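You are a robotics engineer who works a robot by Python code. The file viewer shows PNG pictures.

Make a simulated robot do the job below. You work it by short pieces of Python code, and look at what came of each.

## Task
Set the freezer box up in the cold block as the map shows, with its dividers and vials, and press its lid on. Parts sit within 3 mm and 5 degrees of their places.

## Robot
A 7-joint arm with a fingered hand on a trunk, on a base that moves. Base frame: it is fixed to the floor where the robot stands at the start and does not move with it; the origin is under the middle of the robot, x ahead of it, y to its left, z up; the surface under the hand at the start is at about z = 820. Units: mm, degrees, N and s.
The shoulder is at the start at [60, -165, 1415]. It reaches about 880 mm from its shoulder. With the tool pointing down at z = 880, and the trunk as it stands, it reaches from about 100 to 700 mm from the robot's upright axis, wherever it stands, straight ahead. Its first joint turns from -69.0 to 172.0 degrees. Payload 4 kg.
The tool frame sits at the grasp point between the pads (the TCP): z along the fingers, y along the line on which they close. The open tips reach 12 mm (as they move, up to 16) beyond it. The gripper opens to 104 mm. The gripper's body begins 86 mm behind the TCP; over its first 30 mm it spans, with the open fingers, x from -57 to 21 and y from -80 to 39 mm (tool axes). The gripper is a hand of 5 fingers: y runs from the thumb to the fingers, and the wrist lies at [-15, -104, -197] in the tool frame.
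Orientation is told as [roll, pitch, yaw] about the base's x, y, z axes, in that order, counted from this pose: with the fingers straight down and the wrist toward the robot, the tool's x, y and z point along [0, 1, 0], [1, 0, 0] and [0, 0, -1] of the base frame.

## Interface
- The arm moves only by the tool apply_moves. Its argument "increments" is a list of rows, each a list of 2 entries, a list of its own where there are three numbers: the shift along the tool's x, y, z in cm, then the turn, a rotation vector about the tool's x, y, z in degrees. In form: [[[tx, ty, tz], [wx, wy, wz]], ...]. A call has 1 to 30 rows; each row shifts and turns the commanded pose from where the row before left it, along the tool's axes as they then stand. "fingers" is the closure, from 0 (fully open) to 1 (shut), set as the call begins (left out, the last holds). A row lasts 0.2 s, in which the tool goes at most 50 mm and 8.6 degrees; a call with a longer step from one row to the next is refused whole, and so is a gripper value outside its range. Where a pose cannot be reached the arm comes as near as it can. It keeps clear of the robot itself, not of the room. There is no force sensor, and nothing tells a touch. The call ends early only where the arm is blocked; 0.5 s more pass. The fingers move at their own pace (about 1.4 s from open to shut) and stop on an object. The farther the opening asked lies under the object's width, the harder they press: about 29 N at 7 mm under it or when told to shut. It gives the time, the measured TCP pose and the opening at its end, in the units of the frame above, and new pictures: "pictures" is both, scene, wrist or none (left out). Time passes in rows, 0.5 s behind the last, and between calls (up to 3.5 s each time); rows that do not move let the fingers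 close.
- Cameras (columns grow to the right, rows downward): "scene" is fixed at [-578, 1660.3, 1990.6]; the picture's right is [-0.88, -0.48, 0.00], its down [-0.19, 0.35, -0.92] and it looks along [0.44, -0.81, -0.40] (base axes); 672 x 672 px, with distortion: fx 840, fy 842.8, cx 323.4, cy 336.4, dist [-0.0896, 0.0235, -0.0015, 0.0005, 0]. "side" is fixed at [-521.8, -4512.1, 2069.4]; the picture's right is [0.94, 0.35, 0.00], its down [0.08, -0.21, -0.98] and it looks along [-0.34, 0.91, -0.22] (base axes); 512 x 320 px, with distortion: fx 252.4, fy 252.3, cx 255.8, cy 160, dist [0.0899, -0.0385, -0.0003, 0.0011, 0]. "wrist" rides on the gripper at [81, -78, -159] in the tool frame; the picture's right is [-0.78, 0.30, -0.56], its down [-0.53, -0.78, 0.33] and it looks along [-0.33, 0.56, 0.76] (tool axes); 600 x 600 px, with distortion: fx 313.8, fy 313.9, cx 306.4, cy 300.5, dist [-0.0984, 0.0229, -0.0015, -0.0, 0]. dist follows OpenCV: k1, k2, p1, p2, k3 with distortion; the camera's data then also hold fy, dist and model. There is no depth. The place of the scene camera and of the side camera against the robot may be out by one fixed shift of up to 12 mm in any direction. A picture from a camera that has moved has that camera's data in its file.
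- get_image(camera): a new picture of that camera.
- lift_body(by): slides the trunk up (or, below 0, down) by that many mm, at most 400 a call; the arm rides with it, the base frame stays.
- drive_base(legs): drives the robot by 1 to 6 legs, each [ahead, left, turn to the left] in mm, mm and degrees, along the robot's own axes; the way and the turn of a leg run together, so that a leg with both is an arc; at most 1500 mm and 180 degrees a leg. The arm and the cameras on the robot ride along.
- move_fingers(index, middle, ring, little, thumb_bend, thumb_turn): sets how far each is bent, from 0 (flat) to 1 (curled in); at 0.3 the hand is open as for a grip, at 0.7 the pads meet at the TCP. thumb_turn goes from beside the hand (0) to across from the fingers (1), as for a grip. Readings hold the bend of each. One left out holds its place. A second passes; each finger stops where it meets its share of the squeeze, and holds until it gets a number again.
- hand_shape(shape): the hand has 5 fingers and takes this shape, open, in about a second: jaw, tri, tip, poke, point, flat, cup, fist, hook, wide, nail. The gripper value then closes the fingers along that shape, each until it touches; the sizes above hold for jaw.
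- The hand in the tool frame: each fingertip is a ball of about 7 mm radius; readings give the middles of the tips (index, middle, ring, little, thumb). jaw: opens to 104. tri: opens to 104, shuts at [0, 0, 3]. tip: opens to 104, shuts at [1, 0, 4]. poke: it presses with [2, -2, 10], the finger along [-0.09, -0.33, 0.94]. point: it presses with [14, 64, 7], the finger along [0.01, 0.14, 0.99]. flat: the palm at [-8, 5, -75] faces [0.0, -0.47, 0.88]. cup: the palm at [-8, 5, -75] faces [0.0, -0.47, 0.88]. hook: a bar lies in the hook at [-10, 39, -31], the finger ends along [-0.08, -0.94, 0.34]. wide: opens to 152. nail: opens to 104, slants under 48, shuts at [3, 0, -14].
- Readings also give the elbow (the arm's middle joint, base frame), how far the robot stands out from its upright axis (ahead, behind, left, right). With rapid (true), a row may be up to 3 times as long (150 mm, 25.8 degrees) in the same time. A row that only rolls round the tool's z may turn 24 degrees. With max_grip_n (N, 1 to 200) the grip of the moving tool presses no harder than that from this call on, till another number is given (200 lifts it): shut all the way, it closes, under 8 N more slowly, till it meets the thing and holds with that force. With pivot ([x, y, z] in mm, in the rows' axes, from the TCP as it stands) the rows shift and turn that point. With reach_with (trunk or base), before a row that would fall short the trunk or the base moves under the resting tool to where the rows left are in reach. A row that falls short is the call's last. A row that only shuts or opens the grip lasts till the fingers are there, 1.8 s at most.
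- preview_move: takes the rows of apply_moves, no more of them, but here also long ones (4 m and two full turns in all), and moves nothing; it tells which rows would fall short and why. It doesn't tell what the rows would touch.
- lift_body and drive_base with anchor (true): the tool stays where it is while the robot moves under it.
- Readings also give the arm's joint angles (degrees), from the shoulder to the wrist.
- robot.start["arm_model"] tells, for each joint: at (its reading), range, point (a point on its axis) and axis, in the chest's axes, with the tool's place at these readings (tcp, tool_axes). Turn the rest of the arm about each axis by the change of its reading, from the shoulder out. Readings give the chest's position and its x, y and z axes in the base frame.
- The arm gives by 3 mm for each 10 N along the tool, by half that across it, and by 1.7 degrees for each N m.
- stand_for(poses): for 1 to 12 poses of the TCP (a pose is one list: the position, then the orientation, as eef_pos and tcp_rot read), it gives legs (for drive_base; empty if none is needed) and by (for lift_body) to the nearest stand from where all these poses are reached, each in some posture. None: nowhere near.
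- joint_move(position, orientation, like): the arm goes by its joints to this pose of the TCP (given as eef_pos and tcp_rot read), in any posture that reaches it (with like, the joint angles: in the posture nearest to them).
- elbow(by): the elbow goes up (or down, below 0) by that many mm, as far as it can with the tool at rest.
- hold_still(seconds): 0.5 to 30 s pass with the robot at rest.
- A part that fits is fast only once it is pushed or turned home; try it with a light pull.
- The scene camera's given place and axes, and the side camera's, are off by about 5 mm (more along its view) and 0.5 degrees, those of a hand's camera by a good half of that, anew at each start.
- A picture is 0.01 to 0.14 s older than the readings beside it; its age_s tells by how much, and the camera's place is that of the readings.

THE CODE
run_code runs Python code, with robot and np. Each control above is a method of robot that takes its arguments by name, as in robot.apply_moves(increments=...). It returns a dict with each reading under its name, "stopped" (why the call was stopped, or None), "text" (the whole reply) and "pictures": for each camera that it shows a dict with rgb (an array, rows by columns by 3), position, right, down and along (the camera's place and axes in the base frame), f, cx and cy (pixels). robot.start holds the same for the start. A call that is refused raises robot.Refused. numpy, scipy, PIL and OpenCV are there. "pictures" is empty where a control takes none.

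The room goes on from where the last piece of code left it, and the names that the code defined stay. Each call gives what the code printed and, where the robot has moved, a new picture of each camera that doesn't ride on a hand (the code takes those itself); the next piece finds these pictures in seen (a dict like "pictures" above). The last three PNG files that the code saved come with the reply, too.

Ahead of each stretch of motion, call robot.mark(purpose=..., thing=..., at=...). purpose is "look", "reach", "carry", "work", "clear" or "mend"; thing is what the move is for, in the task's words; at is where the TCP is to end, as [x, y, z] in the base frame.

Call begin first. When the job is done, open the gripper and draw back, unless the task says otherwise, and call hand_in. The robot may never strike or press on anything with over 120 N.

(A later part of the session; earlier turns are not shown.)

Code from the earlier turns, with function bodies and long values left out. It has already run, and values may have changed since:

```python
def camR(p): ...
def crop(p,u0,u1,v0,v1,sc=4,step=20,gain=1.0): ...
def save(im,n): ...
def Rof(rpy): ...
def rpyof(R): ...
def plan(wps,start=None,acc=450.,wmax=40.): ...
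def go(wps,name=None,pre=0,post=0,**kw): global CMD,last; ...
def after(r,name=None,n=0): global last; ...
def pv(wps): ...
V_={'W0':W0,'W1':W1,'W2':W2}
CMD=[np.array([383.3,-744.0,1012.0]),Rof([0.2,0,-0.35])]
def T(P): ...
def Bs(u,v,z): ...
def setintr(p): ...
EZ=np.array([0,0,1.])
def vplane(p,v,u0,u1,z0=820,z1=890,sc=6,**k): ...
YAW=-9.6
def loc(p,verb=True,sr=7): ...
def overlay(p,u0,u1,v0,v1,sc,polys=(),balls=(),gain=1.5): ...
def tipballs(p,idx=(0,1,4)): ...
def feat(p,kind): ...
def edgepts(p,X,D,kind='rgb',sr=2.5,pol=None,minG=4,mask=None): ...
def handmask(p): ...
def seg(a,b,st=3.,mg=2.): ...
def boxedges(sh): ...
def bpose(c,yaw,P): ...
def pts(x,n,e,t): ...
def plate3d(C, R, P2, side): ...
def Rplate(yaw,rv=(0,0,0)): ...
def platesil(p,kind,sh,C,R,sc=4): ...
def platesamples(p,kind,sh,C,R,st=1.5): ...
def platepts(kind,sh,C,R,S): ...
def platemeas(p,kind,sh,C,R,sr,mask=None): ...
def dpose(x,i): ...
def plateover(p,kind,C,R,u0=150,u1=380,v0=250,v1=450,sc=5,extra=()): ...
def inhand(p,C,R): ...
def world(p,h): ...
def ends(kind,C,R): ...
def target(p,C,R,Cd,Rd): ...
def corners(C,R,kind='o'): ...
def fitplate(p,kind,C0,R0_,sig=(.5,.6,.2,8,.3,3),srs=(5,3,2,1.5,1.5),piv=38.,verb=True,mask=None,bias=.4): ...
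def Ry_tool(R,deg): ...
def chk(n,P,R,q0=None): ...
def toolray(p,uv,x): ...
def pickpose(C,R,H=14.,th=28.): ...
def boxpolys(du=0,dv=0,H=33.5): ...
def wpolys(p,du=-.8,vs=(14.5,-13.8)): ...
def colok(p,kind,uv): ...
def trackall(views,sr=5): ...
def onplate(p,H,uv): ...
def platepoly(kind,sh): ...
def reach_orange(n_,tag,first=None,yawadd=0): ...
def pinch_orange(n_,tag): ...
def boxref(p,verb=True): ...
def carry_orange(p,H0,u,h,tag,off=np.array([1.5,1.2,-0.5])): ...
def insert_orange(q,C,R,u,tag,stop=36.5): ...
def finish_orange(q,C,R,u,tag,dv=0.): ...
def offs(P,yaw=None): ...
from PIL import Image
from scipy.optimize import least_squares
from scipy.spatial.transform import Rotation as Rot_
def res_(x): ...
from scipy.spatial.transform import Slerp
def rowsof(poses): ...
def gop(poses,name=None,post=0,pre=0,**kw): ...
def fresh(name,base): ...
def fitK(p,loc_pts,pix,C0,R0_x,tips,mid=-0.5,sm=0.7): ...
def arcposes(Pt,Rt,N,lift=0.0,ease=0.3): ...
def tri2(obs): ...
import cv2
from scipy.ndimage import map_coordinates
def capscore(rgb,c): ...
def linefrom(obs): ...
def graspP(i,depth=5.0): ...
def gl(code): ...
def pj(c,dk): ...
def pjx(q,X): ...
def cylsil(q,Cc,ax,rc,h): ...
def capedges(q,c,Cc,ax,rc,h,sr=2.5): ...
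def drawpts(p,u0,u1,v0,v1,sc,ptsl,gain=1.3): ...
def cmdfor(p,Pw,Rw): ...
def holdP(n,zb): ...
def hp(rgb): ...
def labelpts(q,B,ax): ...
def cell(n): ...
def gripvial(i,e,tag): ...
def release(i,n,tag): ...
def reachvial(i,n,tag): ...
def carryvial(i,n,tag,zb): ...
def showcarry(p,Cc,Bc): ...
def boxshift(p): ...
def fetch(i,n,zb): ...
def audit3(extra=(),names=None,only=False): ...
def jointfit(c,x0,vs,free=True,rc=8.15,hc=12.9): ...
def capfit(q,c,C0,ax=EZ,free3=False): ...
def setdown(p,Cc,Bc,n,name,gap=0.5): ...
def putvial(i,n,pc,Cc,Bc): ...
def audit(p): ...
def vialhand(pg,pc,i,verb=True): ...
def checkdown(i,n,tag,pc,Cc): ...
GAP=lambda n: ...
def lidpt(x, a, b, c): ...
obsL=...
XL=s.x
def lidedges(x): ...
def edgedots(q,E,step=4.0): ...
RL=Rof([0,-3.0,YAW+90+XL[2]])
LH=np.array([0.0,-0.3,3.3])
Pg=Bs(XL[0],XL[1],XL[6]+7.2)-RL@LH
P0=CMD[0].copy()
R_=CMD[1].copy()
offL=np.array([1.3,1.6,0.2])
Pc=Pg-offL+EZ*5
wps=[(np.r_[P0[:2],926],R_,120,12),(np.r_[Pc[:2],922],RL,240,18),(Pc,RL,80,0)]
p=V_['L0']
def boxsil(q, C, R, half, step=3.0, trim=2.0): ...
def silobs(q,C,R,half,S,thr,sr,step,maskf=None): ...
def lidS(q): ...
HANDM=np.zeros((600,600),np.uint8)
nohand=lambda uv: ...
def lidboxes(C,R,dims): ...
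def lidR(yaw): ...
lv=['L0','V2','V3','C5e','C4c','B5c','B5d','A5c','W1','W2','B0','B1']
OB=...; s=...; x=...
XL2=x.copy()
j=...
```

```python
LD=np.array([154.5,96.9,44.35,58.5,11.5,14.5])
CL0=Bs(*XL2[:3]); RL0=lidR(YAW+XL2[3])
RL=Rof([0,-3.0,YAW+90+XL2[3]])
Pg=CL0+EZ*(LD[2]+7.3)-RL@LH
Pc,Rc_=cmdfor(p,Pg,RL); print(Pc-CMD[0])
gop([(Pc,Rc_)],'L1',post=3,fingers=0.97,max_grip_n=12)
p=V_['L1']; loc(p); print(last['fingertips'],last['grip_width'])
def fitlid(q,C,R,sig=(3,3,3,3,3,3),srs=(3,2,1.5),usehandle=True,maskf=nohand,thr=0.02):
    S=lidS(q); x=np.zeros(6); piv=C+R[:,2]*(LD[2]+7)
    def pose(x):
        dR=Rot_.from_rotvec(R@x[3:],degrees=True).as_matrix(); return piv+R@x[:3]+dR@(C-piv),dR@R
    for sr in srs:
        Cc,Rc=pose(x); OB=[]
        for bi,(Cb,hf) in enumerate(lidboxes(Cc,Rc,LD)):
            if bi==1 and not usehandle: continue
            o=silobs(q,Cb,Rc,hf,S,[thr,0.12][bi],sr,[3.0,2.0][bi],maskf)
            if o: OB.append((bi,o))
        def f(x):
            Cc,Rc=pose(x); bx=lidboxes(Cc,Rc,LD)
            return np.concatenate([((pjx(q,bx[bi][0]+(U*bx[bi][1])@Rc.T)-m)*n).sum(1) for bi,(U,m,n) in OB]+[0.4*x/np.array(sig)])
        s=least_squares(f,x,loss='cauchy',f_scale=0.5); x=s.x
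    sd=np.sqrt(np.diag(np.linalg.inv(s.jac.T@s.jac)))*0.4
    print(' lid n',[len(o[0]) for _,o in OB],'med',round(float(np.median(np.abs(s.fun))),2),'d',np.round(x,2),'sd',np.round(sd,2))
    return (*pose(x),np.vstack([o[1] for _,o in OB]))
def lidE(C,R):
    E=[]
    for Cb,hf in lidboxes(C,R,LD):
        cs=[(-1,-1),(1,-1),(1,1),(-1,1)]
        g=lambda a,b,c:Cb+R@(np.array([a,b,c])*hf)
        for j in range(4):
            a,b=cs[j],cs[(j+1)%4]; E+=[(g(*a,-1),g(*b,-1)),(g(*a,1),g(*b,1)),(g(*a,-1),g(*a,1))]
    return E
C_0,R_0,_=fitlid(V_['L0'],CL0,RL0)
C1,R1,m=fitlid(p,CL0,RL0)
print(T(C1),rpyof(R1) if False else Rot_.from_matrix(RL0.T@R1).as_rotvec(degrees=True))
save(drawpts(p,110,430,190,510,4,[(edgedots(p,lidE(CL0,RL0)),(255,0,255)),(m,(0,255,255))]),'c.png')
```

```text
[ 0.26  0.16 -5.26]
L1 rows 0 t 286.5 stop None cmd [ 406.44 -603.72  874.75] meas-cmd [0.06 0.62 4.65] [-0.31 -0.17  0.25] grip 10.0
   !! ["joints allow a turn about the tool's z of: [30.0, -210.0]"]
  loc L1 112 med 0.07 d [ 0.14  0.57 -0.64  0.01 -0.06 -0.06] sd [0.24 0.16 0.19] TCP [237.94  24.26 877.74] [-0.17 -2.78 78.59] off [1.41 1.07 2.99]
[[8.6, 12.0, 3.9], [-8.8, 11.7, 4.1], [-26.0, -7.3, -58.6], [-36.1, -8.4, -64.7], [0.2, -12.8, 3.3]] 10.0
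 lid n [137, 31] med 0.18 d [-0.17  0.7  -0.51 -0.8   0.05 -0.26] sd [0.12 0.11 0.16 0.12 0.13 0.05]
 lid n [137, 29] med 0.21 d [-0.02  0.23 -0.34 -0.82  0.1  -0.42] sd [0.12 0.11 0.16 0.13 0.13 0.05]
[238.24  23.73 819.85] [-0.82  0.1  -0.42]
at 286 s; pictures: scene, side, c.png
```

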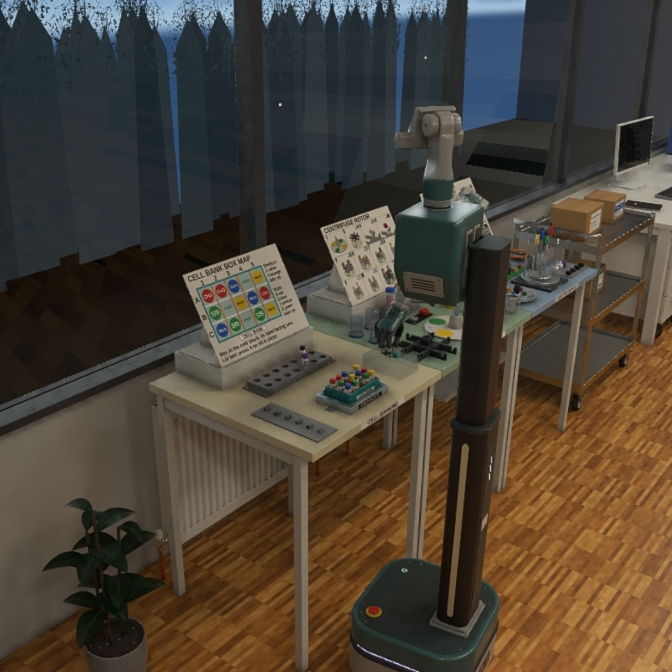

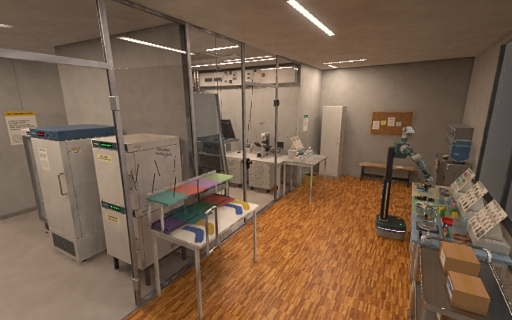

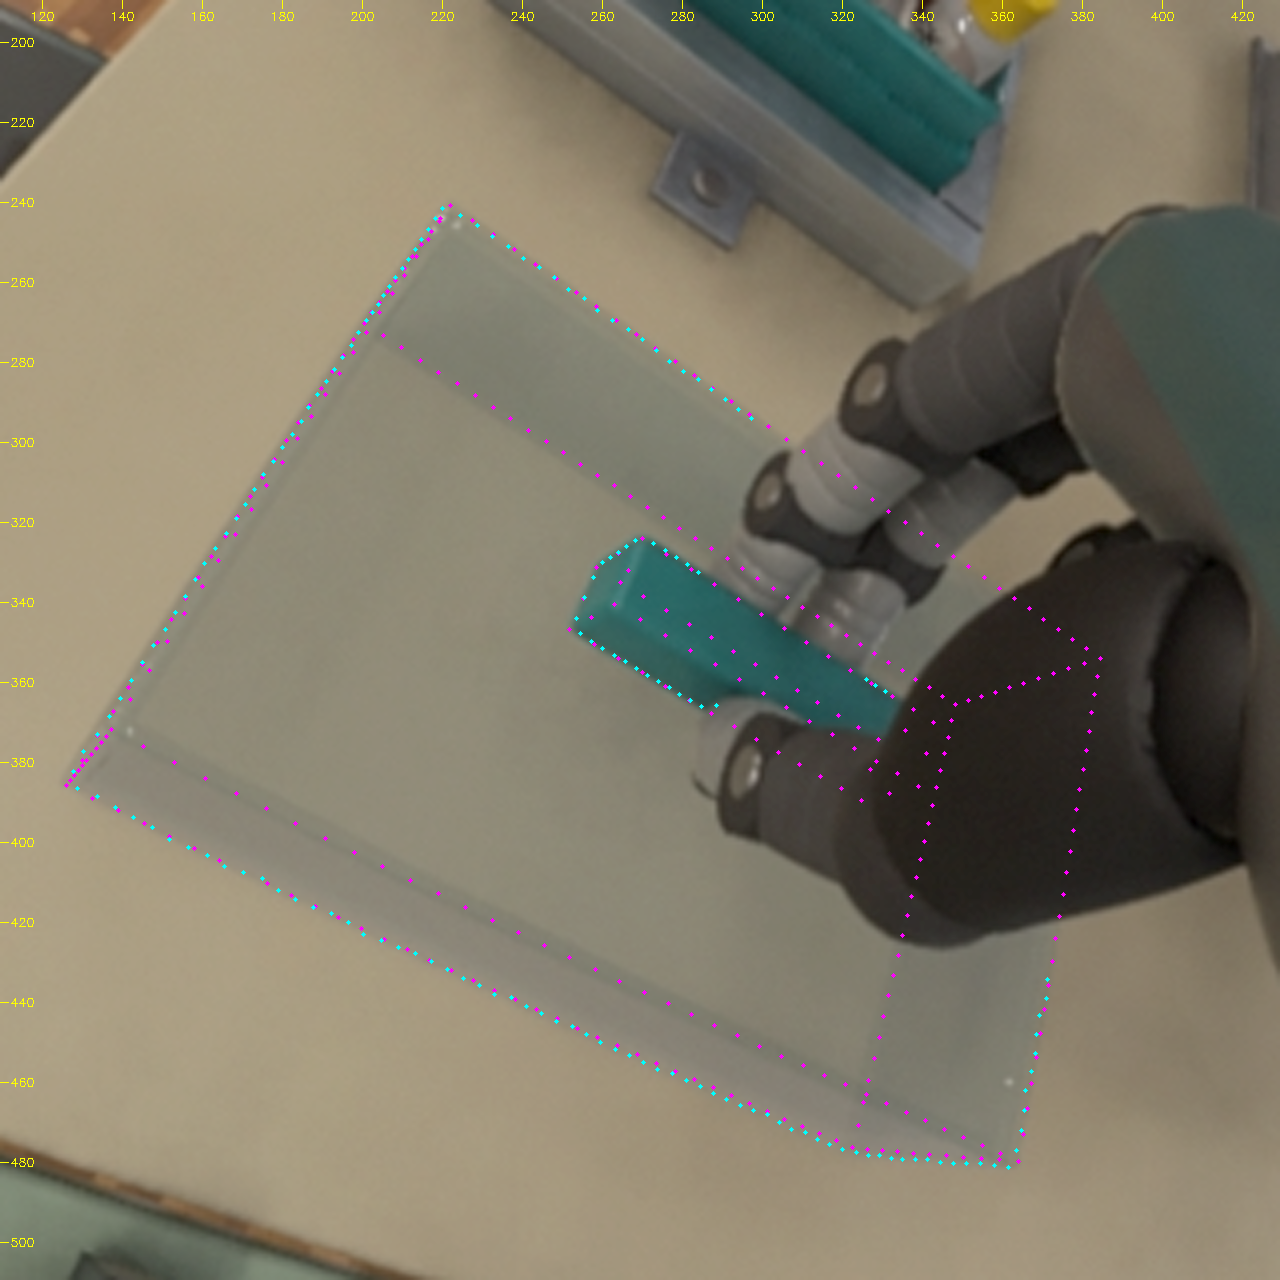

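```python
# calibration of the single-view fit: the lid stood level here
C1t=CL0+(C1-C_0); C1t[2]=CL0[2]
R1t=lidR(YAW+XL2[3]-0.2)
BIAS=(R1.T@(C1t-C1),R1.T@R1t)
unb=lambda C,R:(C+R@BIAS[0],R@BIAS[1])
hLfit=inhand(p,C1,R1); hL=inhand(p,C1t,R1t)
BU,BV=1.4,0.65
# lid x axis (length) points along +v now; it must point along +u (a turn of -90)
BYAW=YAW-0.15
RLd=lidR(BYAW-90)
def handfor(h,Cd,Rd):
    Rh=Rd@h[1].T; return Cd-Rh@h[0],Rh
Ph,Rh=handfor(hL,Bs(BU,BV,899),RLd); print(T(Ph),rpyof(Rh))
offX=np.array([1.2,1.2,0.0])
P0=CMD[0].copy(); R_=CMD[1].copy(); Pc=Ph-offX
wps=[(P0+EZ*14,R_,50,0.1),(np.r_[P0[:2],966],R_,130,25),(np.r_[Pc[:2],968],Rh,200,8),(Pc,Rh,50,0)]
path=plan(wps); print(np.round([np.r_[T(a[0]),rpyof(a[1])[2]] for a in path]))
pv(wps)
```

```text
[  1.7    0.96 956.55] [-0.17 -2.78 -9.38]
[[239.  23. 882.  78.]
 [239.  23. 893.  78.]
 [239.  23. 915.  78.]
 [239.  23. 940.  78.]
 [236.  23. 960.  77.]
 [226.  22. 966.  73.]
 [208.  20. 966.  67.]
 [189.  18. 966.  60.]
 [170.  16. 967.  53.]
 [151.  14. 967.  46.]
 [132.  13. 967.  39.]
 [113.  11. 967.  31.]
 [ 94.   9. 967.  24.]
 [ 75.   7. 967.  17.]
 [ 56.   5. 968.  10.]
 [ 37.   3. 968.   3.]
 [ 18.   1. 968.  -4.]
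 [  7.   0. 968.  -8.]
 [  3.  -0. 964.  -9.]
 [  3.  -0. 957.  -9.]]
20 would fall short: row 15, 16, 17, 18, 19 (row 15: joint 5 at its end (1 is at the shoulder); short by 4.0 mm and 1.0 degrees; another posture of the arm reaches the last pose; with reach_with the robot looks for a place from which the rows are in reach)
fingertips at the last pose, as now bent (base frame): [[437.0, -358.0, 953.0], [434.0, -376.0, 953.0], [409.0, -388.0, 1015.0], [406.0, -399.0, 1021.0], [411.0, -363.0, 953.0]]
at 286 s; pictures: scene, side
```

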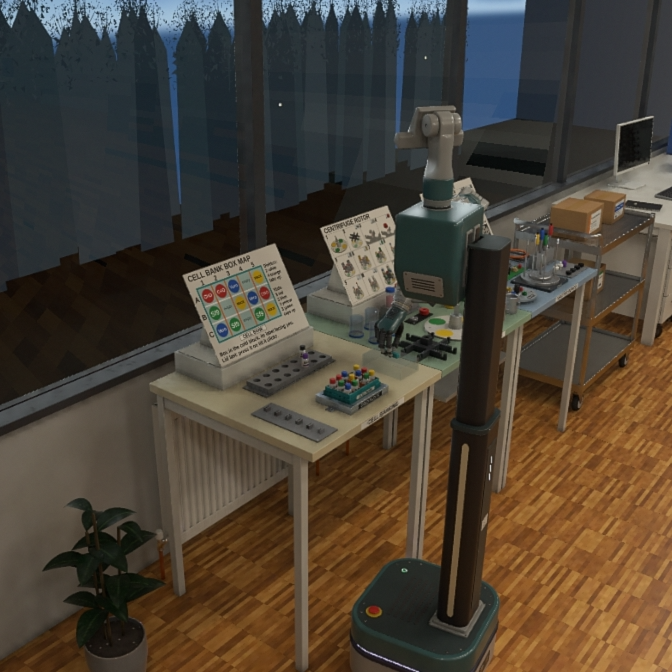

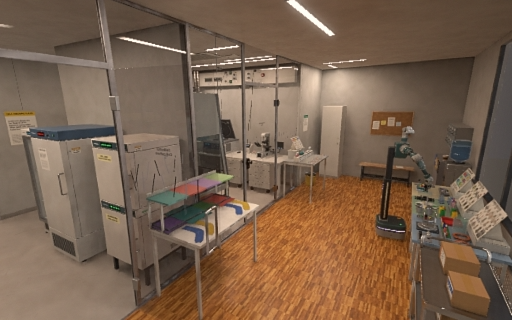

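```python
print(p['q'], last['text'].split('elbow')[1][:40])
for k in ('V0','V2','C4c','C1c','B5c','A5c','A1c','A1e','L0','B3','D9','Ic'): print(k,V_[k]['q'])
def mkpath(fr,uu,vv,zc=962):
    Rm=Slerp([0,1],Rot_.from_matrix([R_,Rh]))(fr).as_matrix()
    return [(P0+EZ*14,R_,50,0.1),(np.r_[P0[:2],zc],R_,130,25),(Bs(uu,vv,zc+1),Rm,200,30),(np.r_[Pc[:2],zc+1],Rh,200,6),(Pc,Rh,50,0),(Pc-45*EZ,Rh,100,0)]
def pvt(wps):
    path=plan(wps); rows=rowsof(path)
    if len(rows)>30: return len(rows),'too long'
    return len(rows),robot.preview_move(increments=rows)['text'].split('\n')[0][:150]
for fr,uu,vv in ((0.5,120,12),(0.85,120,12),(0.2,60,5),(0.5,120,60),(0.8,150,80),(0.5,120,-30),(0.3,20,60),(0.9,200,20),(0.5,80,100)):
    print(fr,uu,vv,pvt(mkpath(fr,uu,vv)))
```

```text
[  63.8   77.1 -122.6   89.6  -23.7   34.1   54.1] : [232.7, -749.6, 1342.1]
joints allow a
V0 [ 43.2  55.5 -72.1  74.7  93.9 -25.1 -34.4]
V2 [  6.8  73.8 -66.8 131.   -4.6 -33.8  56.9]
C4c [ 23.6  69.9 -84.6 132.1  -7.1 -40.2  62.5]
C1c [ 36.   53.7 -96.4 130.   -5.7 -54.6  66.5]
B5c [  49.1   74.5 -107.6  130.1   -7.   -33.4   70.2]
A5c [  63.5   70.9 -120.8  125.1   -7.6  -30.4   76.4]
A1c [  69.2   46.8 -125.9  124.1   -3.5  -48.6   87.7]
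A1e [  63.5   44.2 -125.4  116.6   -9.1  -45.8   91.1]
L0 [  64.2   77.6 -122.7   90.2  -24.    34.2   54.4]
B3 [-25.2  12.6 -20.6 135.2 -18.1 -75.9  32.9]
D9 [-12.7  37.6 -43.1 138.7 -19.4 -83.   62.3]
Ic [ 22.4  63.6 -57.8 125.   73.7 -42.9 -36. ]
0.5 120 12 (22, 'would fall short: row 15, 16, 17, 18, 19 (row 15: joint 5 at its end (1 is at the shoulder); short by 9.0 mm and 3.0 degrees; another posture of the a')
0.85 120 12 (23, 'every row is in reach')
0.2 60 5 (24, 'would fall short: row 17, 18, 19, 20 (row 17: joint 5, 7 at its end (1 is at the shoulder); short by 7.0 mm and 7.0 degrees; another posture of the ar')
0.5 120 60 (22, 'would fall short: row 15, 16, 17, 18 (row 15: joint 5 at its end (1 is at the shoulder); short by 11.0 mm and 4.0 degrees; another posture of the arm ')
0.8 150 80 (24, 'would fall short: row 17, 18, 19, 20 (row 17: joint 5, 7 at its end (1 is at the shoulder); short by 21.0 mm and 2.0 degrees; another posture of the a')
0.5 120 -30 (22, 'would fall short: row 15, 16, 17, 18, 19 (row 15: joint 5 at its end (1 is at the shoulder); short by 7.0 mm and 3.0 degrees; another posture of the a')
0.3 20 60 (25, 'would fall short: row 17, 18, 19, 20 (row 17: joint 5, 7 at its end (1 is at the shoulder); short by 7.0 mm and 6.0 degrees; another posture of the ar')
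0.9 200 20 (26, 'every row is in reach')
0.5 80 100 (22, 'would fall short: row 15, 16, 17, 18 (row 15: joint 5, 7 at its end (1 is at the shoulder); short by 15.0 mm and 5.0 degrees; another posture of the a')
at 286 s; pictures: scene, side
```

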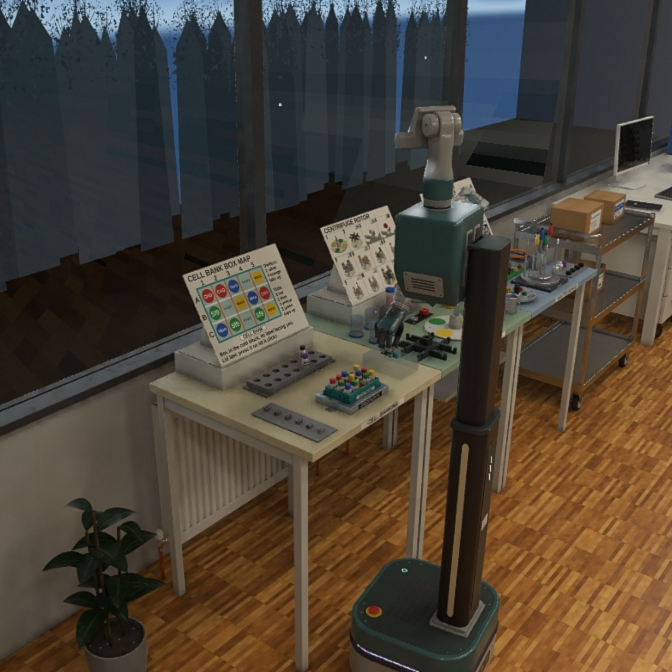

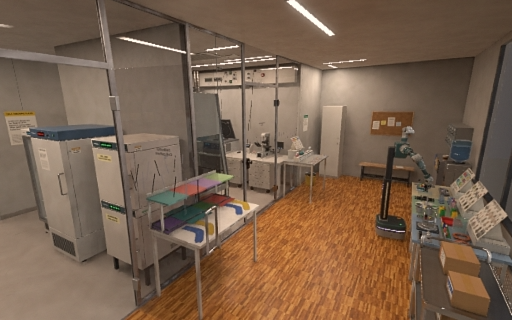

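```python
for fr,uu,vv in ((0.7,120,12),(0.78,120,12),(0.95,120,12),(0.85,150,12),(0.75,150,0),(0.85,130,-10)):
    w=mkpath(fr,uu,vv)
    path=plan(w[:-1]); rows=rowsof(path+[(Pc-55*EZ,Rh),(Pc-55*EZ,lidR(-8)@Rh),(Pc-55*EZ,lidR(8)@Rh),(Pc+30*EZ,Rh)])
    print(fr,uu,vv,len(rows),robot.preview_move(increments=rows)['text'].split('\n')[0][:130])
```

```text
0.7 120 12 23 would fall short: row 15, 16, 17, 18, 19, 20, 21, 22, 23 (row 15: the arm would meet the robot's body; short by 5.0 mm and 1.0 deg
0.78 120 12 24 would fall short: row 16, 17, 18, 19, 20, 21, 22, 23, 24 (row 16: the arm would meet the robot's body; short by 7.0 mm and 1.0 deg
0.95 120 12 26 every row is in reach
0.85 150 12 25 every row is in reach
0.75 150 0 24 every row is in reach
0.85 130 -10 25 every row is in reach
at 286 s; pictures: scene, side
```

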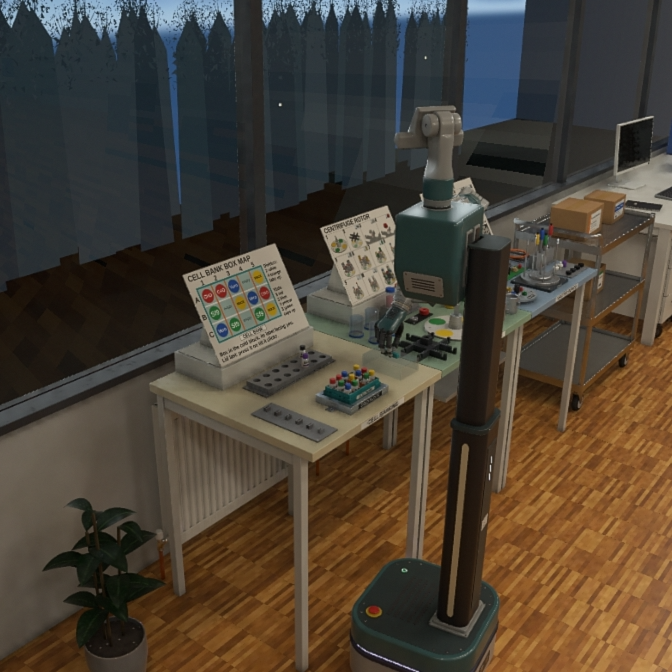

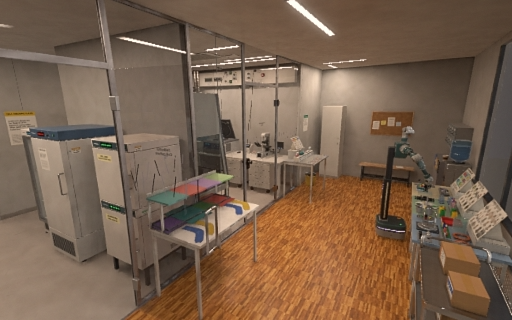

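```python
w=mkpath(0.88,160,5,zc=965)[:-1]
path=plan(w); rows=rowsof(path+[(Pc-55*EZ,Rh)]); t_=robot.preview_move(increments=rows)['text'].split('\n')[0]; print(t_)
assert t_.startswith('every row')
robot.mark(purpose='carry',thing='lid',at=[float(x) for x in Ph-43*EZ])
go(w,'L2')
p=V_['L2']; loc(p); print(last['text'])
C,R=world(p,hLfit)
C2,R2,m=fitlid(p,C,R)
Ct,Rt_=unb(C2,R2)
print(T(Ct),Rot_.from_matrix(Rt_@RLd.T).as_rotvec(degrees=True))
Image.fromarray(p['rgb']).resize((1200,1200),Image.LANCZOS).save('w.png')
save(drawpts(p,110,430,190,510,4,[(edgedots(p,lidE(C2,R2)),(255,0,255)),(m,(0,255,255))]),'c.png')
```

```text
every row is in reach
L2 rows 22 t 292.8 stop None cmd [ 423.06 -367.04  956.55] meas-cmd [ 0.84  2.34 -1.15] [-0.05 -0.12  0.18] grip 8.8
   !! ["joints allow a turn about the tool's z of: [80.0, -310.0]"]
  loc L2 178 med 0.04 d [ 0.14  0.12 -0.26 -0.02 -0.02  0.04] sd [0.07 0.09 0.24] TCP [  1.27   0.59 955.58] [-0.18 -2.94 -9.17] off [ 0.91  1.69 -0.96]
time_s: 292.8
eef_pos: [423.9, -364.7, 955.4]
tcp_rot: [-0.2, -2.9, -9.2]
grip_width: 8.8
shape: tri
bend: [0.68, 0.67, 1.0, 1.0, 0.66, 1.0]
fingertips: [[9.0, 9.3, 3.4], [-9.6, 10.7, 4.0], [-24.8, -4.3, -65.4], [-36.3, -5.4, -71.3], [-1.6, -12.7, 2.9]]
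joint angles: [-4.7, 41.3, -50.4, 133.8, -16.7, -83.0, 70.5]
elbow: [150.9, -634.3, 1132.3]
joints allow a turn about the tool's z of: [80.0, -310.0]
trunk travel left (down, up): [-890.0, 20.0]
robot x, y, heading: [95.6, -256.5, -0.3]
stands out: [374.0, 240.0, 240.0, 458.0]
chest position: [100.0, -261.2, 1395.2]
chest axes: [[1.0, -0.006, -0.0008], [0.006, 1.0, 0.0025], [0.0008, -0.0025, 1.0]]
 lid n [72, 30] med 0.21 d [ 0.63 -0.66 -0.19  0.75  0.14  2.86] sd [0.13 0.11 0.15 0.16 0.16 0.08]
[  1.45   0.46 897.84] [ 0.01 -0.94  3.06]
at 293 s; pictures: scene, side, w.png, c.png
```

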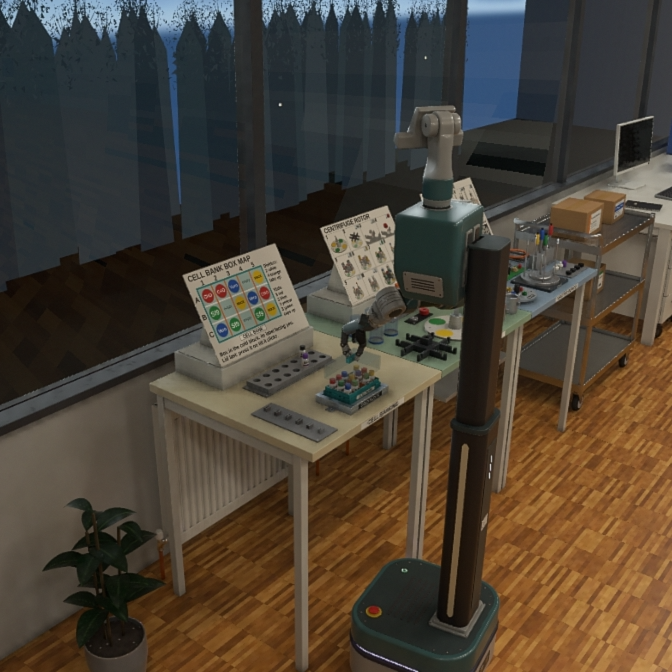

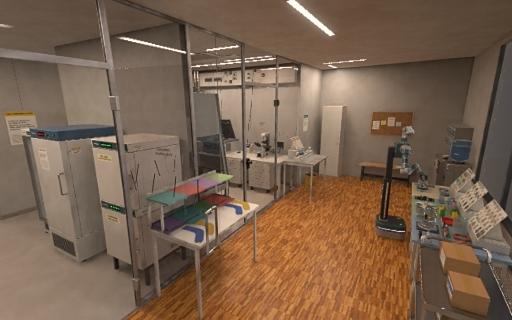

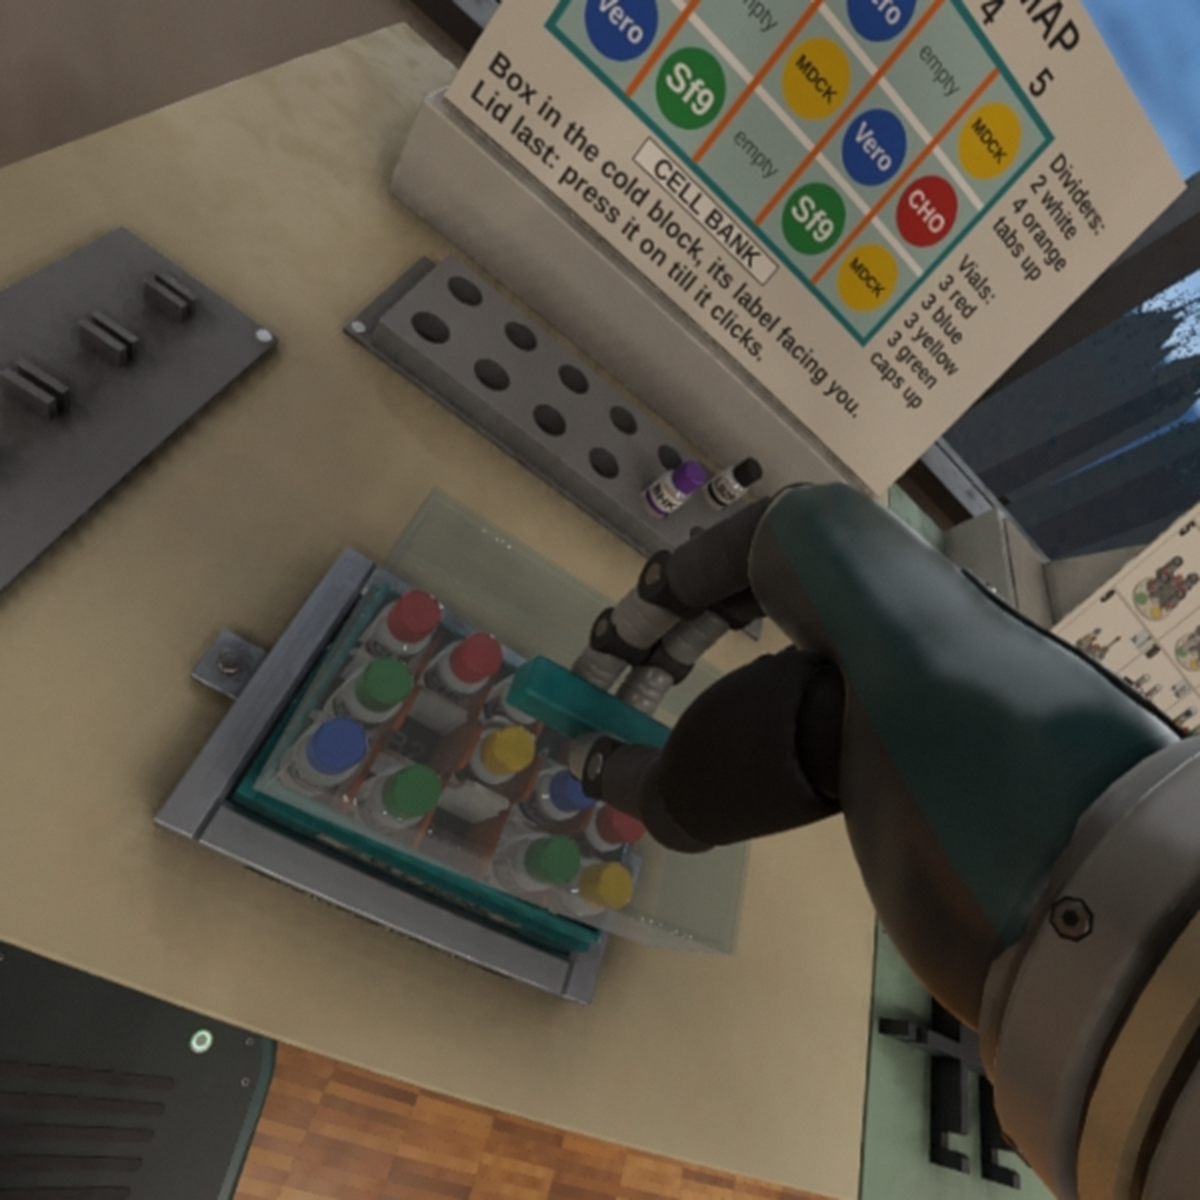

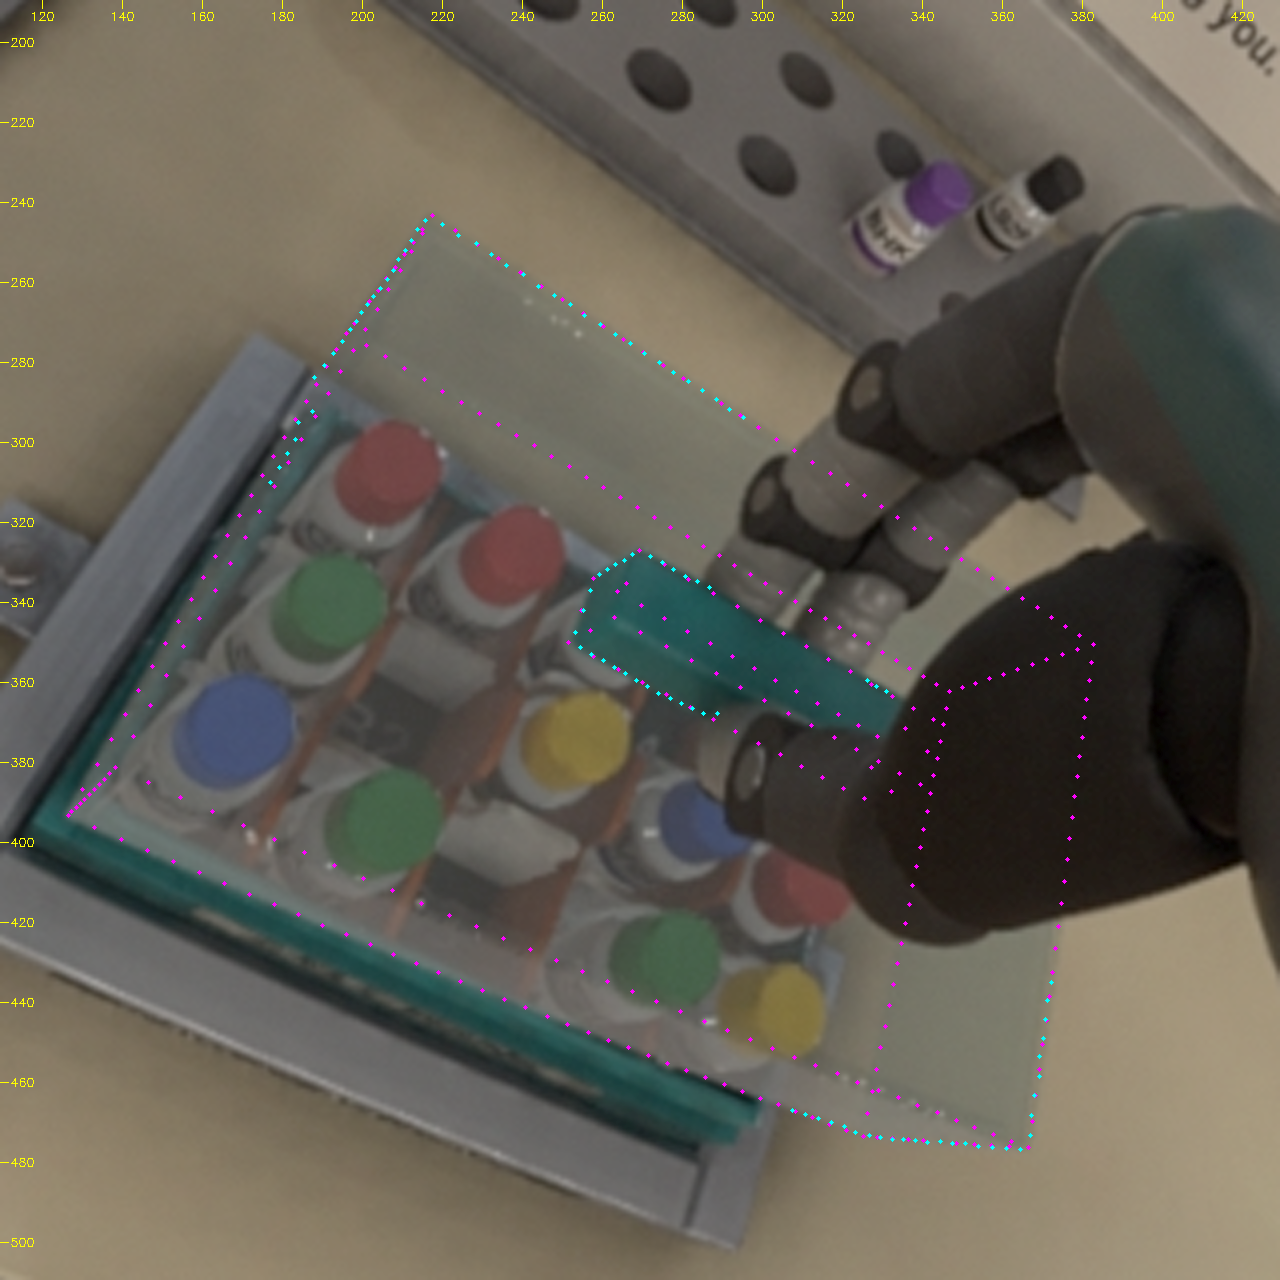

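```python
BYAW=YAW-0.2; RLd=lidR(BYAW-90)
hLfit=inhand(p,C2,R2); hL=inhand(p,Ct,Rt_)
Ph,Rh=handfor(hL,Bs(BU,BV,874.0),RLd); Pc,Rc_=cmdfor(p,Ph,Rh); print(T(Pc),rpyof(Rc_))
P0=CMD[0].copy(); sl=Slerp([0,1],Rot_.from_matrix([CMD[1],Rc_]))
poses=[]
for a,b in ((0.6,0.03),(1,0.12),(1,0.38),(1,0.7),(1,0.92),(1,1)):
    poses.append((np.r_[P0[:2]+a*(Pc-P0)[:2],P0[2]+b*(Pc-P0)[2]],sl(a).as_matrix()))
gop(poses,'L3')
p=V_['L3']; loc(p); print(last['fingertips'],last['grip_width'])
C,R=world(p,hLfit)
C2,R2,m=fitlid(p,C,R,srs=(2,1.5,1.5))
Ct,Rt_=unb(C2,R2)
print(T(Ct),Rot_.from_matrix(RLd.T@Rt_).as_rotvec(degrees=True))
save(drawpts(p,100,430,190,520,4,[(edgedots(p,lidE(C2,R2)),(255,0,255)),(m,(0,255,255))]),'c.png')
save(crop(p,100,430,190,520,sc=4,gain=1.6),'b.png')
```

```text
[  2.9    1.11 932.69] [ -0.36  -1.86 -12.49]
L3 rows 0 t 294.4 stop None cmd [ 424.21 -367.05  932.69] meas-cmd [0.39 1.45 0.21] [-0.21 -0.3   0.18] grip 8.7
   !! ["joints allow a turn about the tool's z of: [80.0, -310.0]"]
  loc L3 160 med 0.04 d [0.02 0.3  0.08 0.   0.05 0.04] sd [0.08 0.09 0.14] TCP [  1.64   1.58 933.02] [ -0.48  -2.07 -12.35] off [0.67 1.17 0.33]
[[7.5, 11.1, 4.1], [-9.6, 10.7, 4.0], [-24.8, -4.3, -65.4], [-36.3, -5.4, -71.3], [-0.2, -13.0, 3.3]] 8.7
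 lid n [62, 29] med 0.18 d [-0.4   0.16 -0.19  0.19 -0.48 -2.  ] sd [0.16 0.11 0.15 0.16 0.18 0.08]
[  2.11   0.86 875.1 ] [ 0.24 -0.63 -2.06]
at 294 s; pictures: scene, side, c.png, b.png
```

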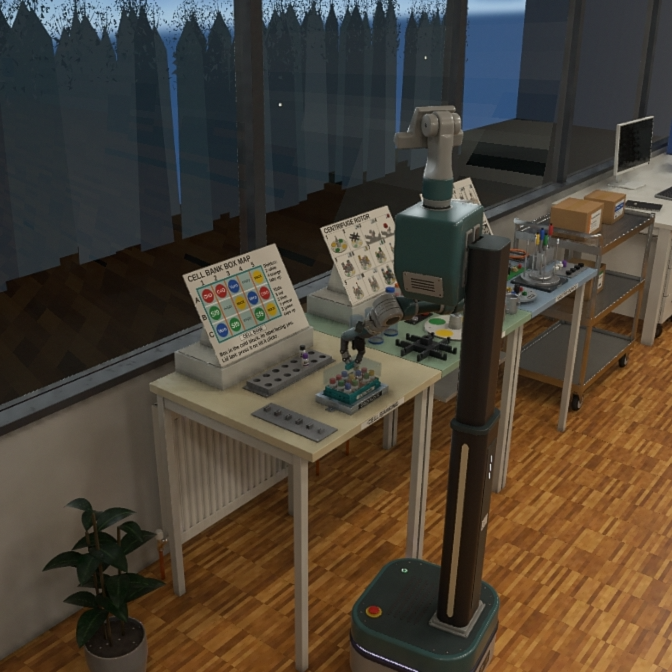

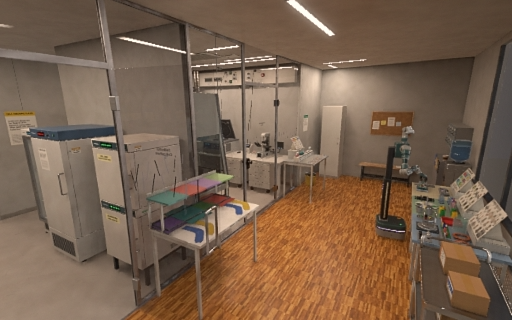

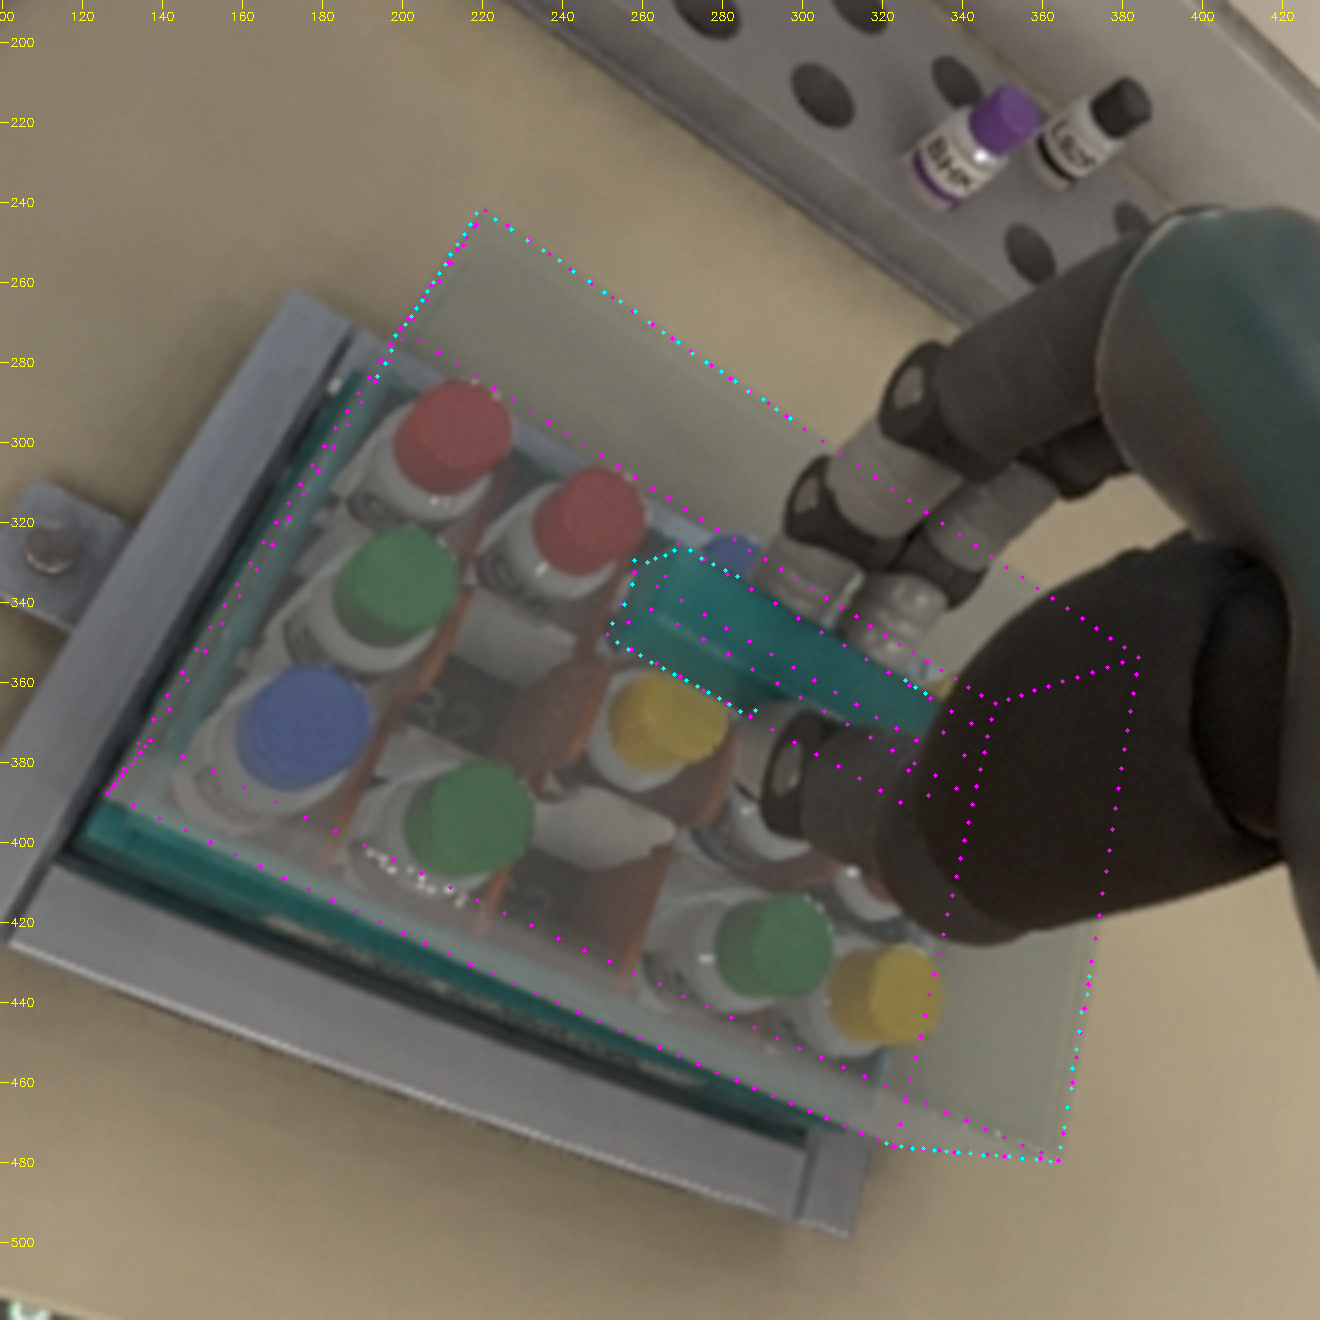

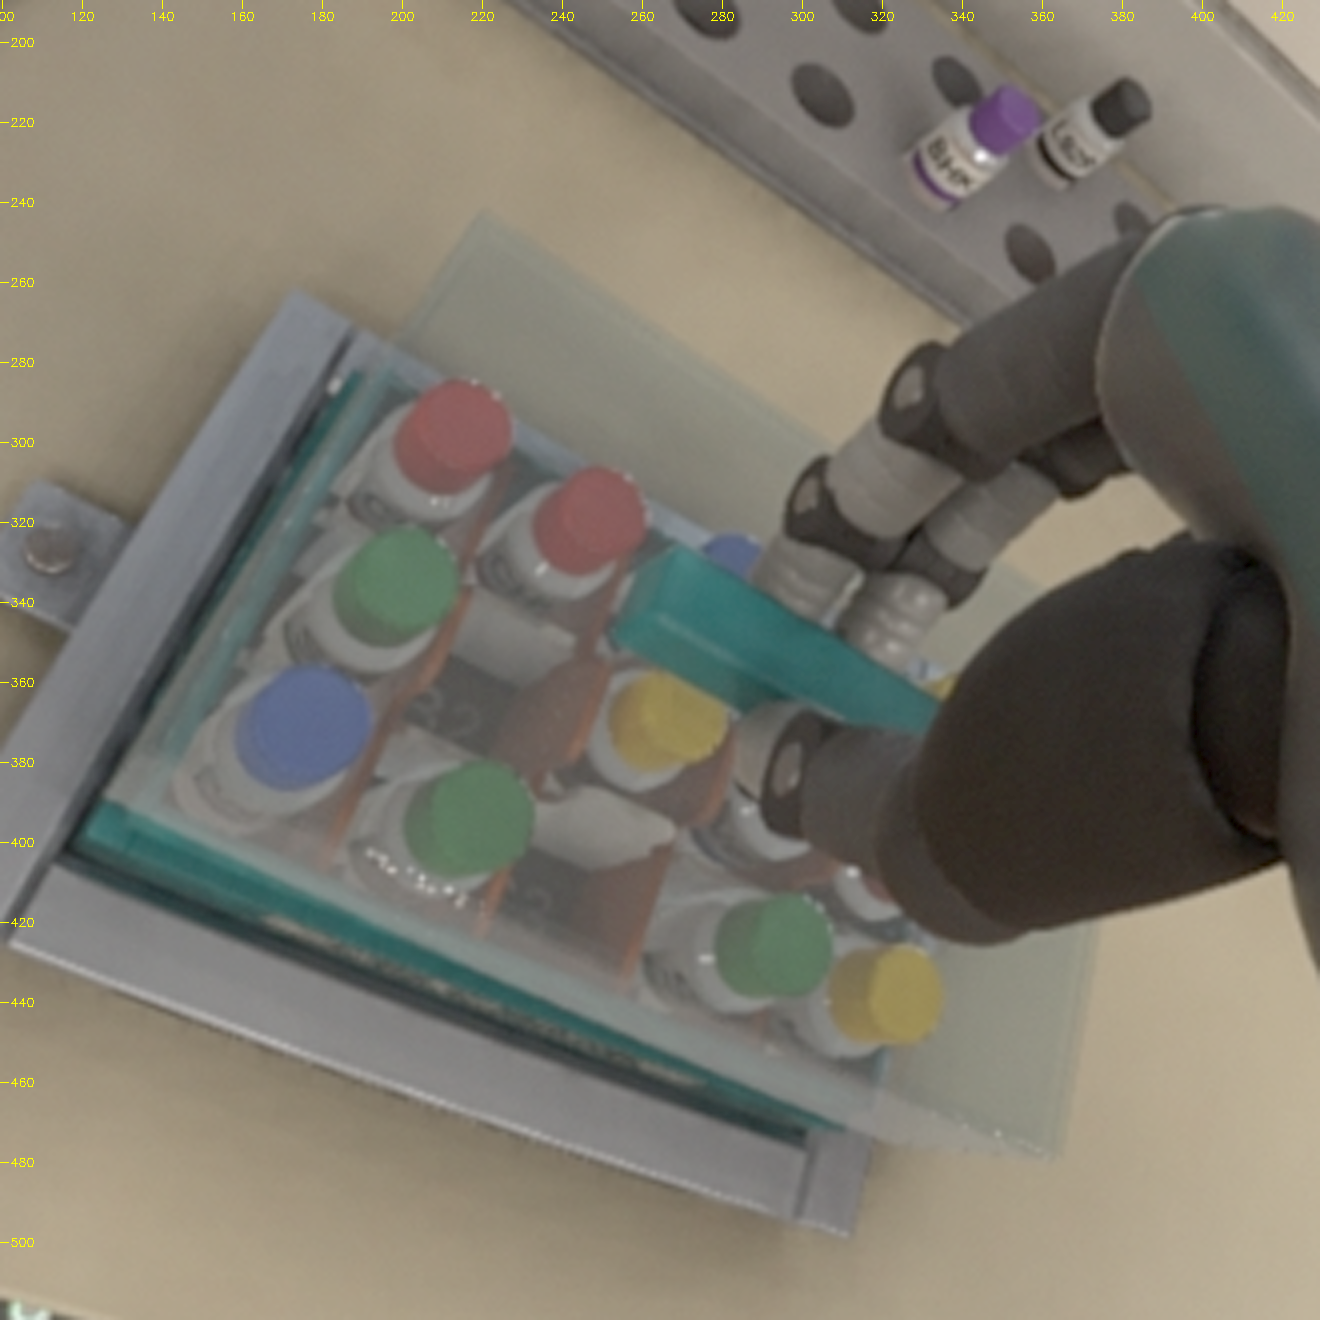

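```python
hLfit=inhand(p,C2,R2); hL=inhand(p,Ct,Rt_)
Ph,Rh=handfor(hL,Bs(BU,BV,866.0),RLd); Pc,Rc_=cmdfor(p,Ph,Rh); print(T(Pc),rpyof(Rc_))
P0=CMD[0].copy(); sl=Slerp([0,1],Rot_.from_matrix([CMD[1],Rc_]))
poses=[]
for a,b in ((0.7,0.05),(1,0.2),(1,0.45),(1,0.75),(1,1)):
    poses.append((np.r_[P0[:2]+a*(Pc-P0)[:2],P0[2]+b*(Pc-P0)[2]],sl(a).as_matrix()))
gop(poses,'L4')
def lidlook(name):
    global p,C2,R2,Ct,Rt_,hLfit,hL
    p=V_[name]; loc(p); print(last['fingertips'],last['grip_width'])
    C,R=world(p,hLfit)
    C2,R2,m=fitlid(p,C,R,srs=(3,2,1.5,1.5))
    Ct,Rt_=unb(C2,R2); hLfit=inhand(p,C2,R2); hL=inhand(p,Ct,Rt_)
    print('lid',np.round(T(Ct),2),np.round(Rot_.from_matrix(RLd.T@Rt_).as_rotvec(degrees=True),2),'corners z',[round(float((Ct+Rt_@np.array([a*77,b*48,0]))[2]),1) for a in (-1,1) for b in (-1,1)])
    return drawpts(p,100,430,190,520,4,[(edgedots(p,lidE(C2,R2),8),(255,0,255)),(m,(0,255,255))],gain=1.5)
save(lidlook('L4'),'c.png')
```

```text
[  2.8    1.13 923.59] [  0.27  -1.61 -10.44]
L4 rows 0 t 296.0 stop None cmd [ 424.25 -366.95  923.59] meas-cmd [-0.95  0.15 -0.89] [-0.24  0.15  0.14] grip 8.7
   !! ["joints allow a turn about the tool's z of: [90.0, -310.0]"]
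  loc L4 155 med 0.03 d [-0.25 -0.38  0.14 -0.08  0.02  0.  ] sd [0.09 0.1  0.2 ] TCP [  2.78   1.25 923.14] [ -0.05  -1.63 -10.34] off [ 0.12 -0.   -0.45]
[[7.5, 11.1, 4.1], [-9.6, 10.7, 4.0], [-24.8, -4.3, -65.4], [-36.3, -5.4, -71.3], [-0.2, -13.0, 3.3]] 8.7
 lid n [79, 29] med 0.27 d [ 0.04 -0.88  1.83 -1.47  2.6   1.03] sd [0.15 0.12 0.19 0.16 0.14 0.09]
lid [  0.55  -2.05 867.15] [-1.66  2.43  0.94] corners z [871.8, 869.1, 865.2, 862.5]
at 296 s; pictures: scene, side, c.png
```

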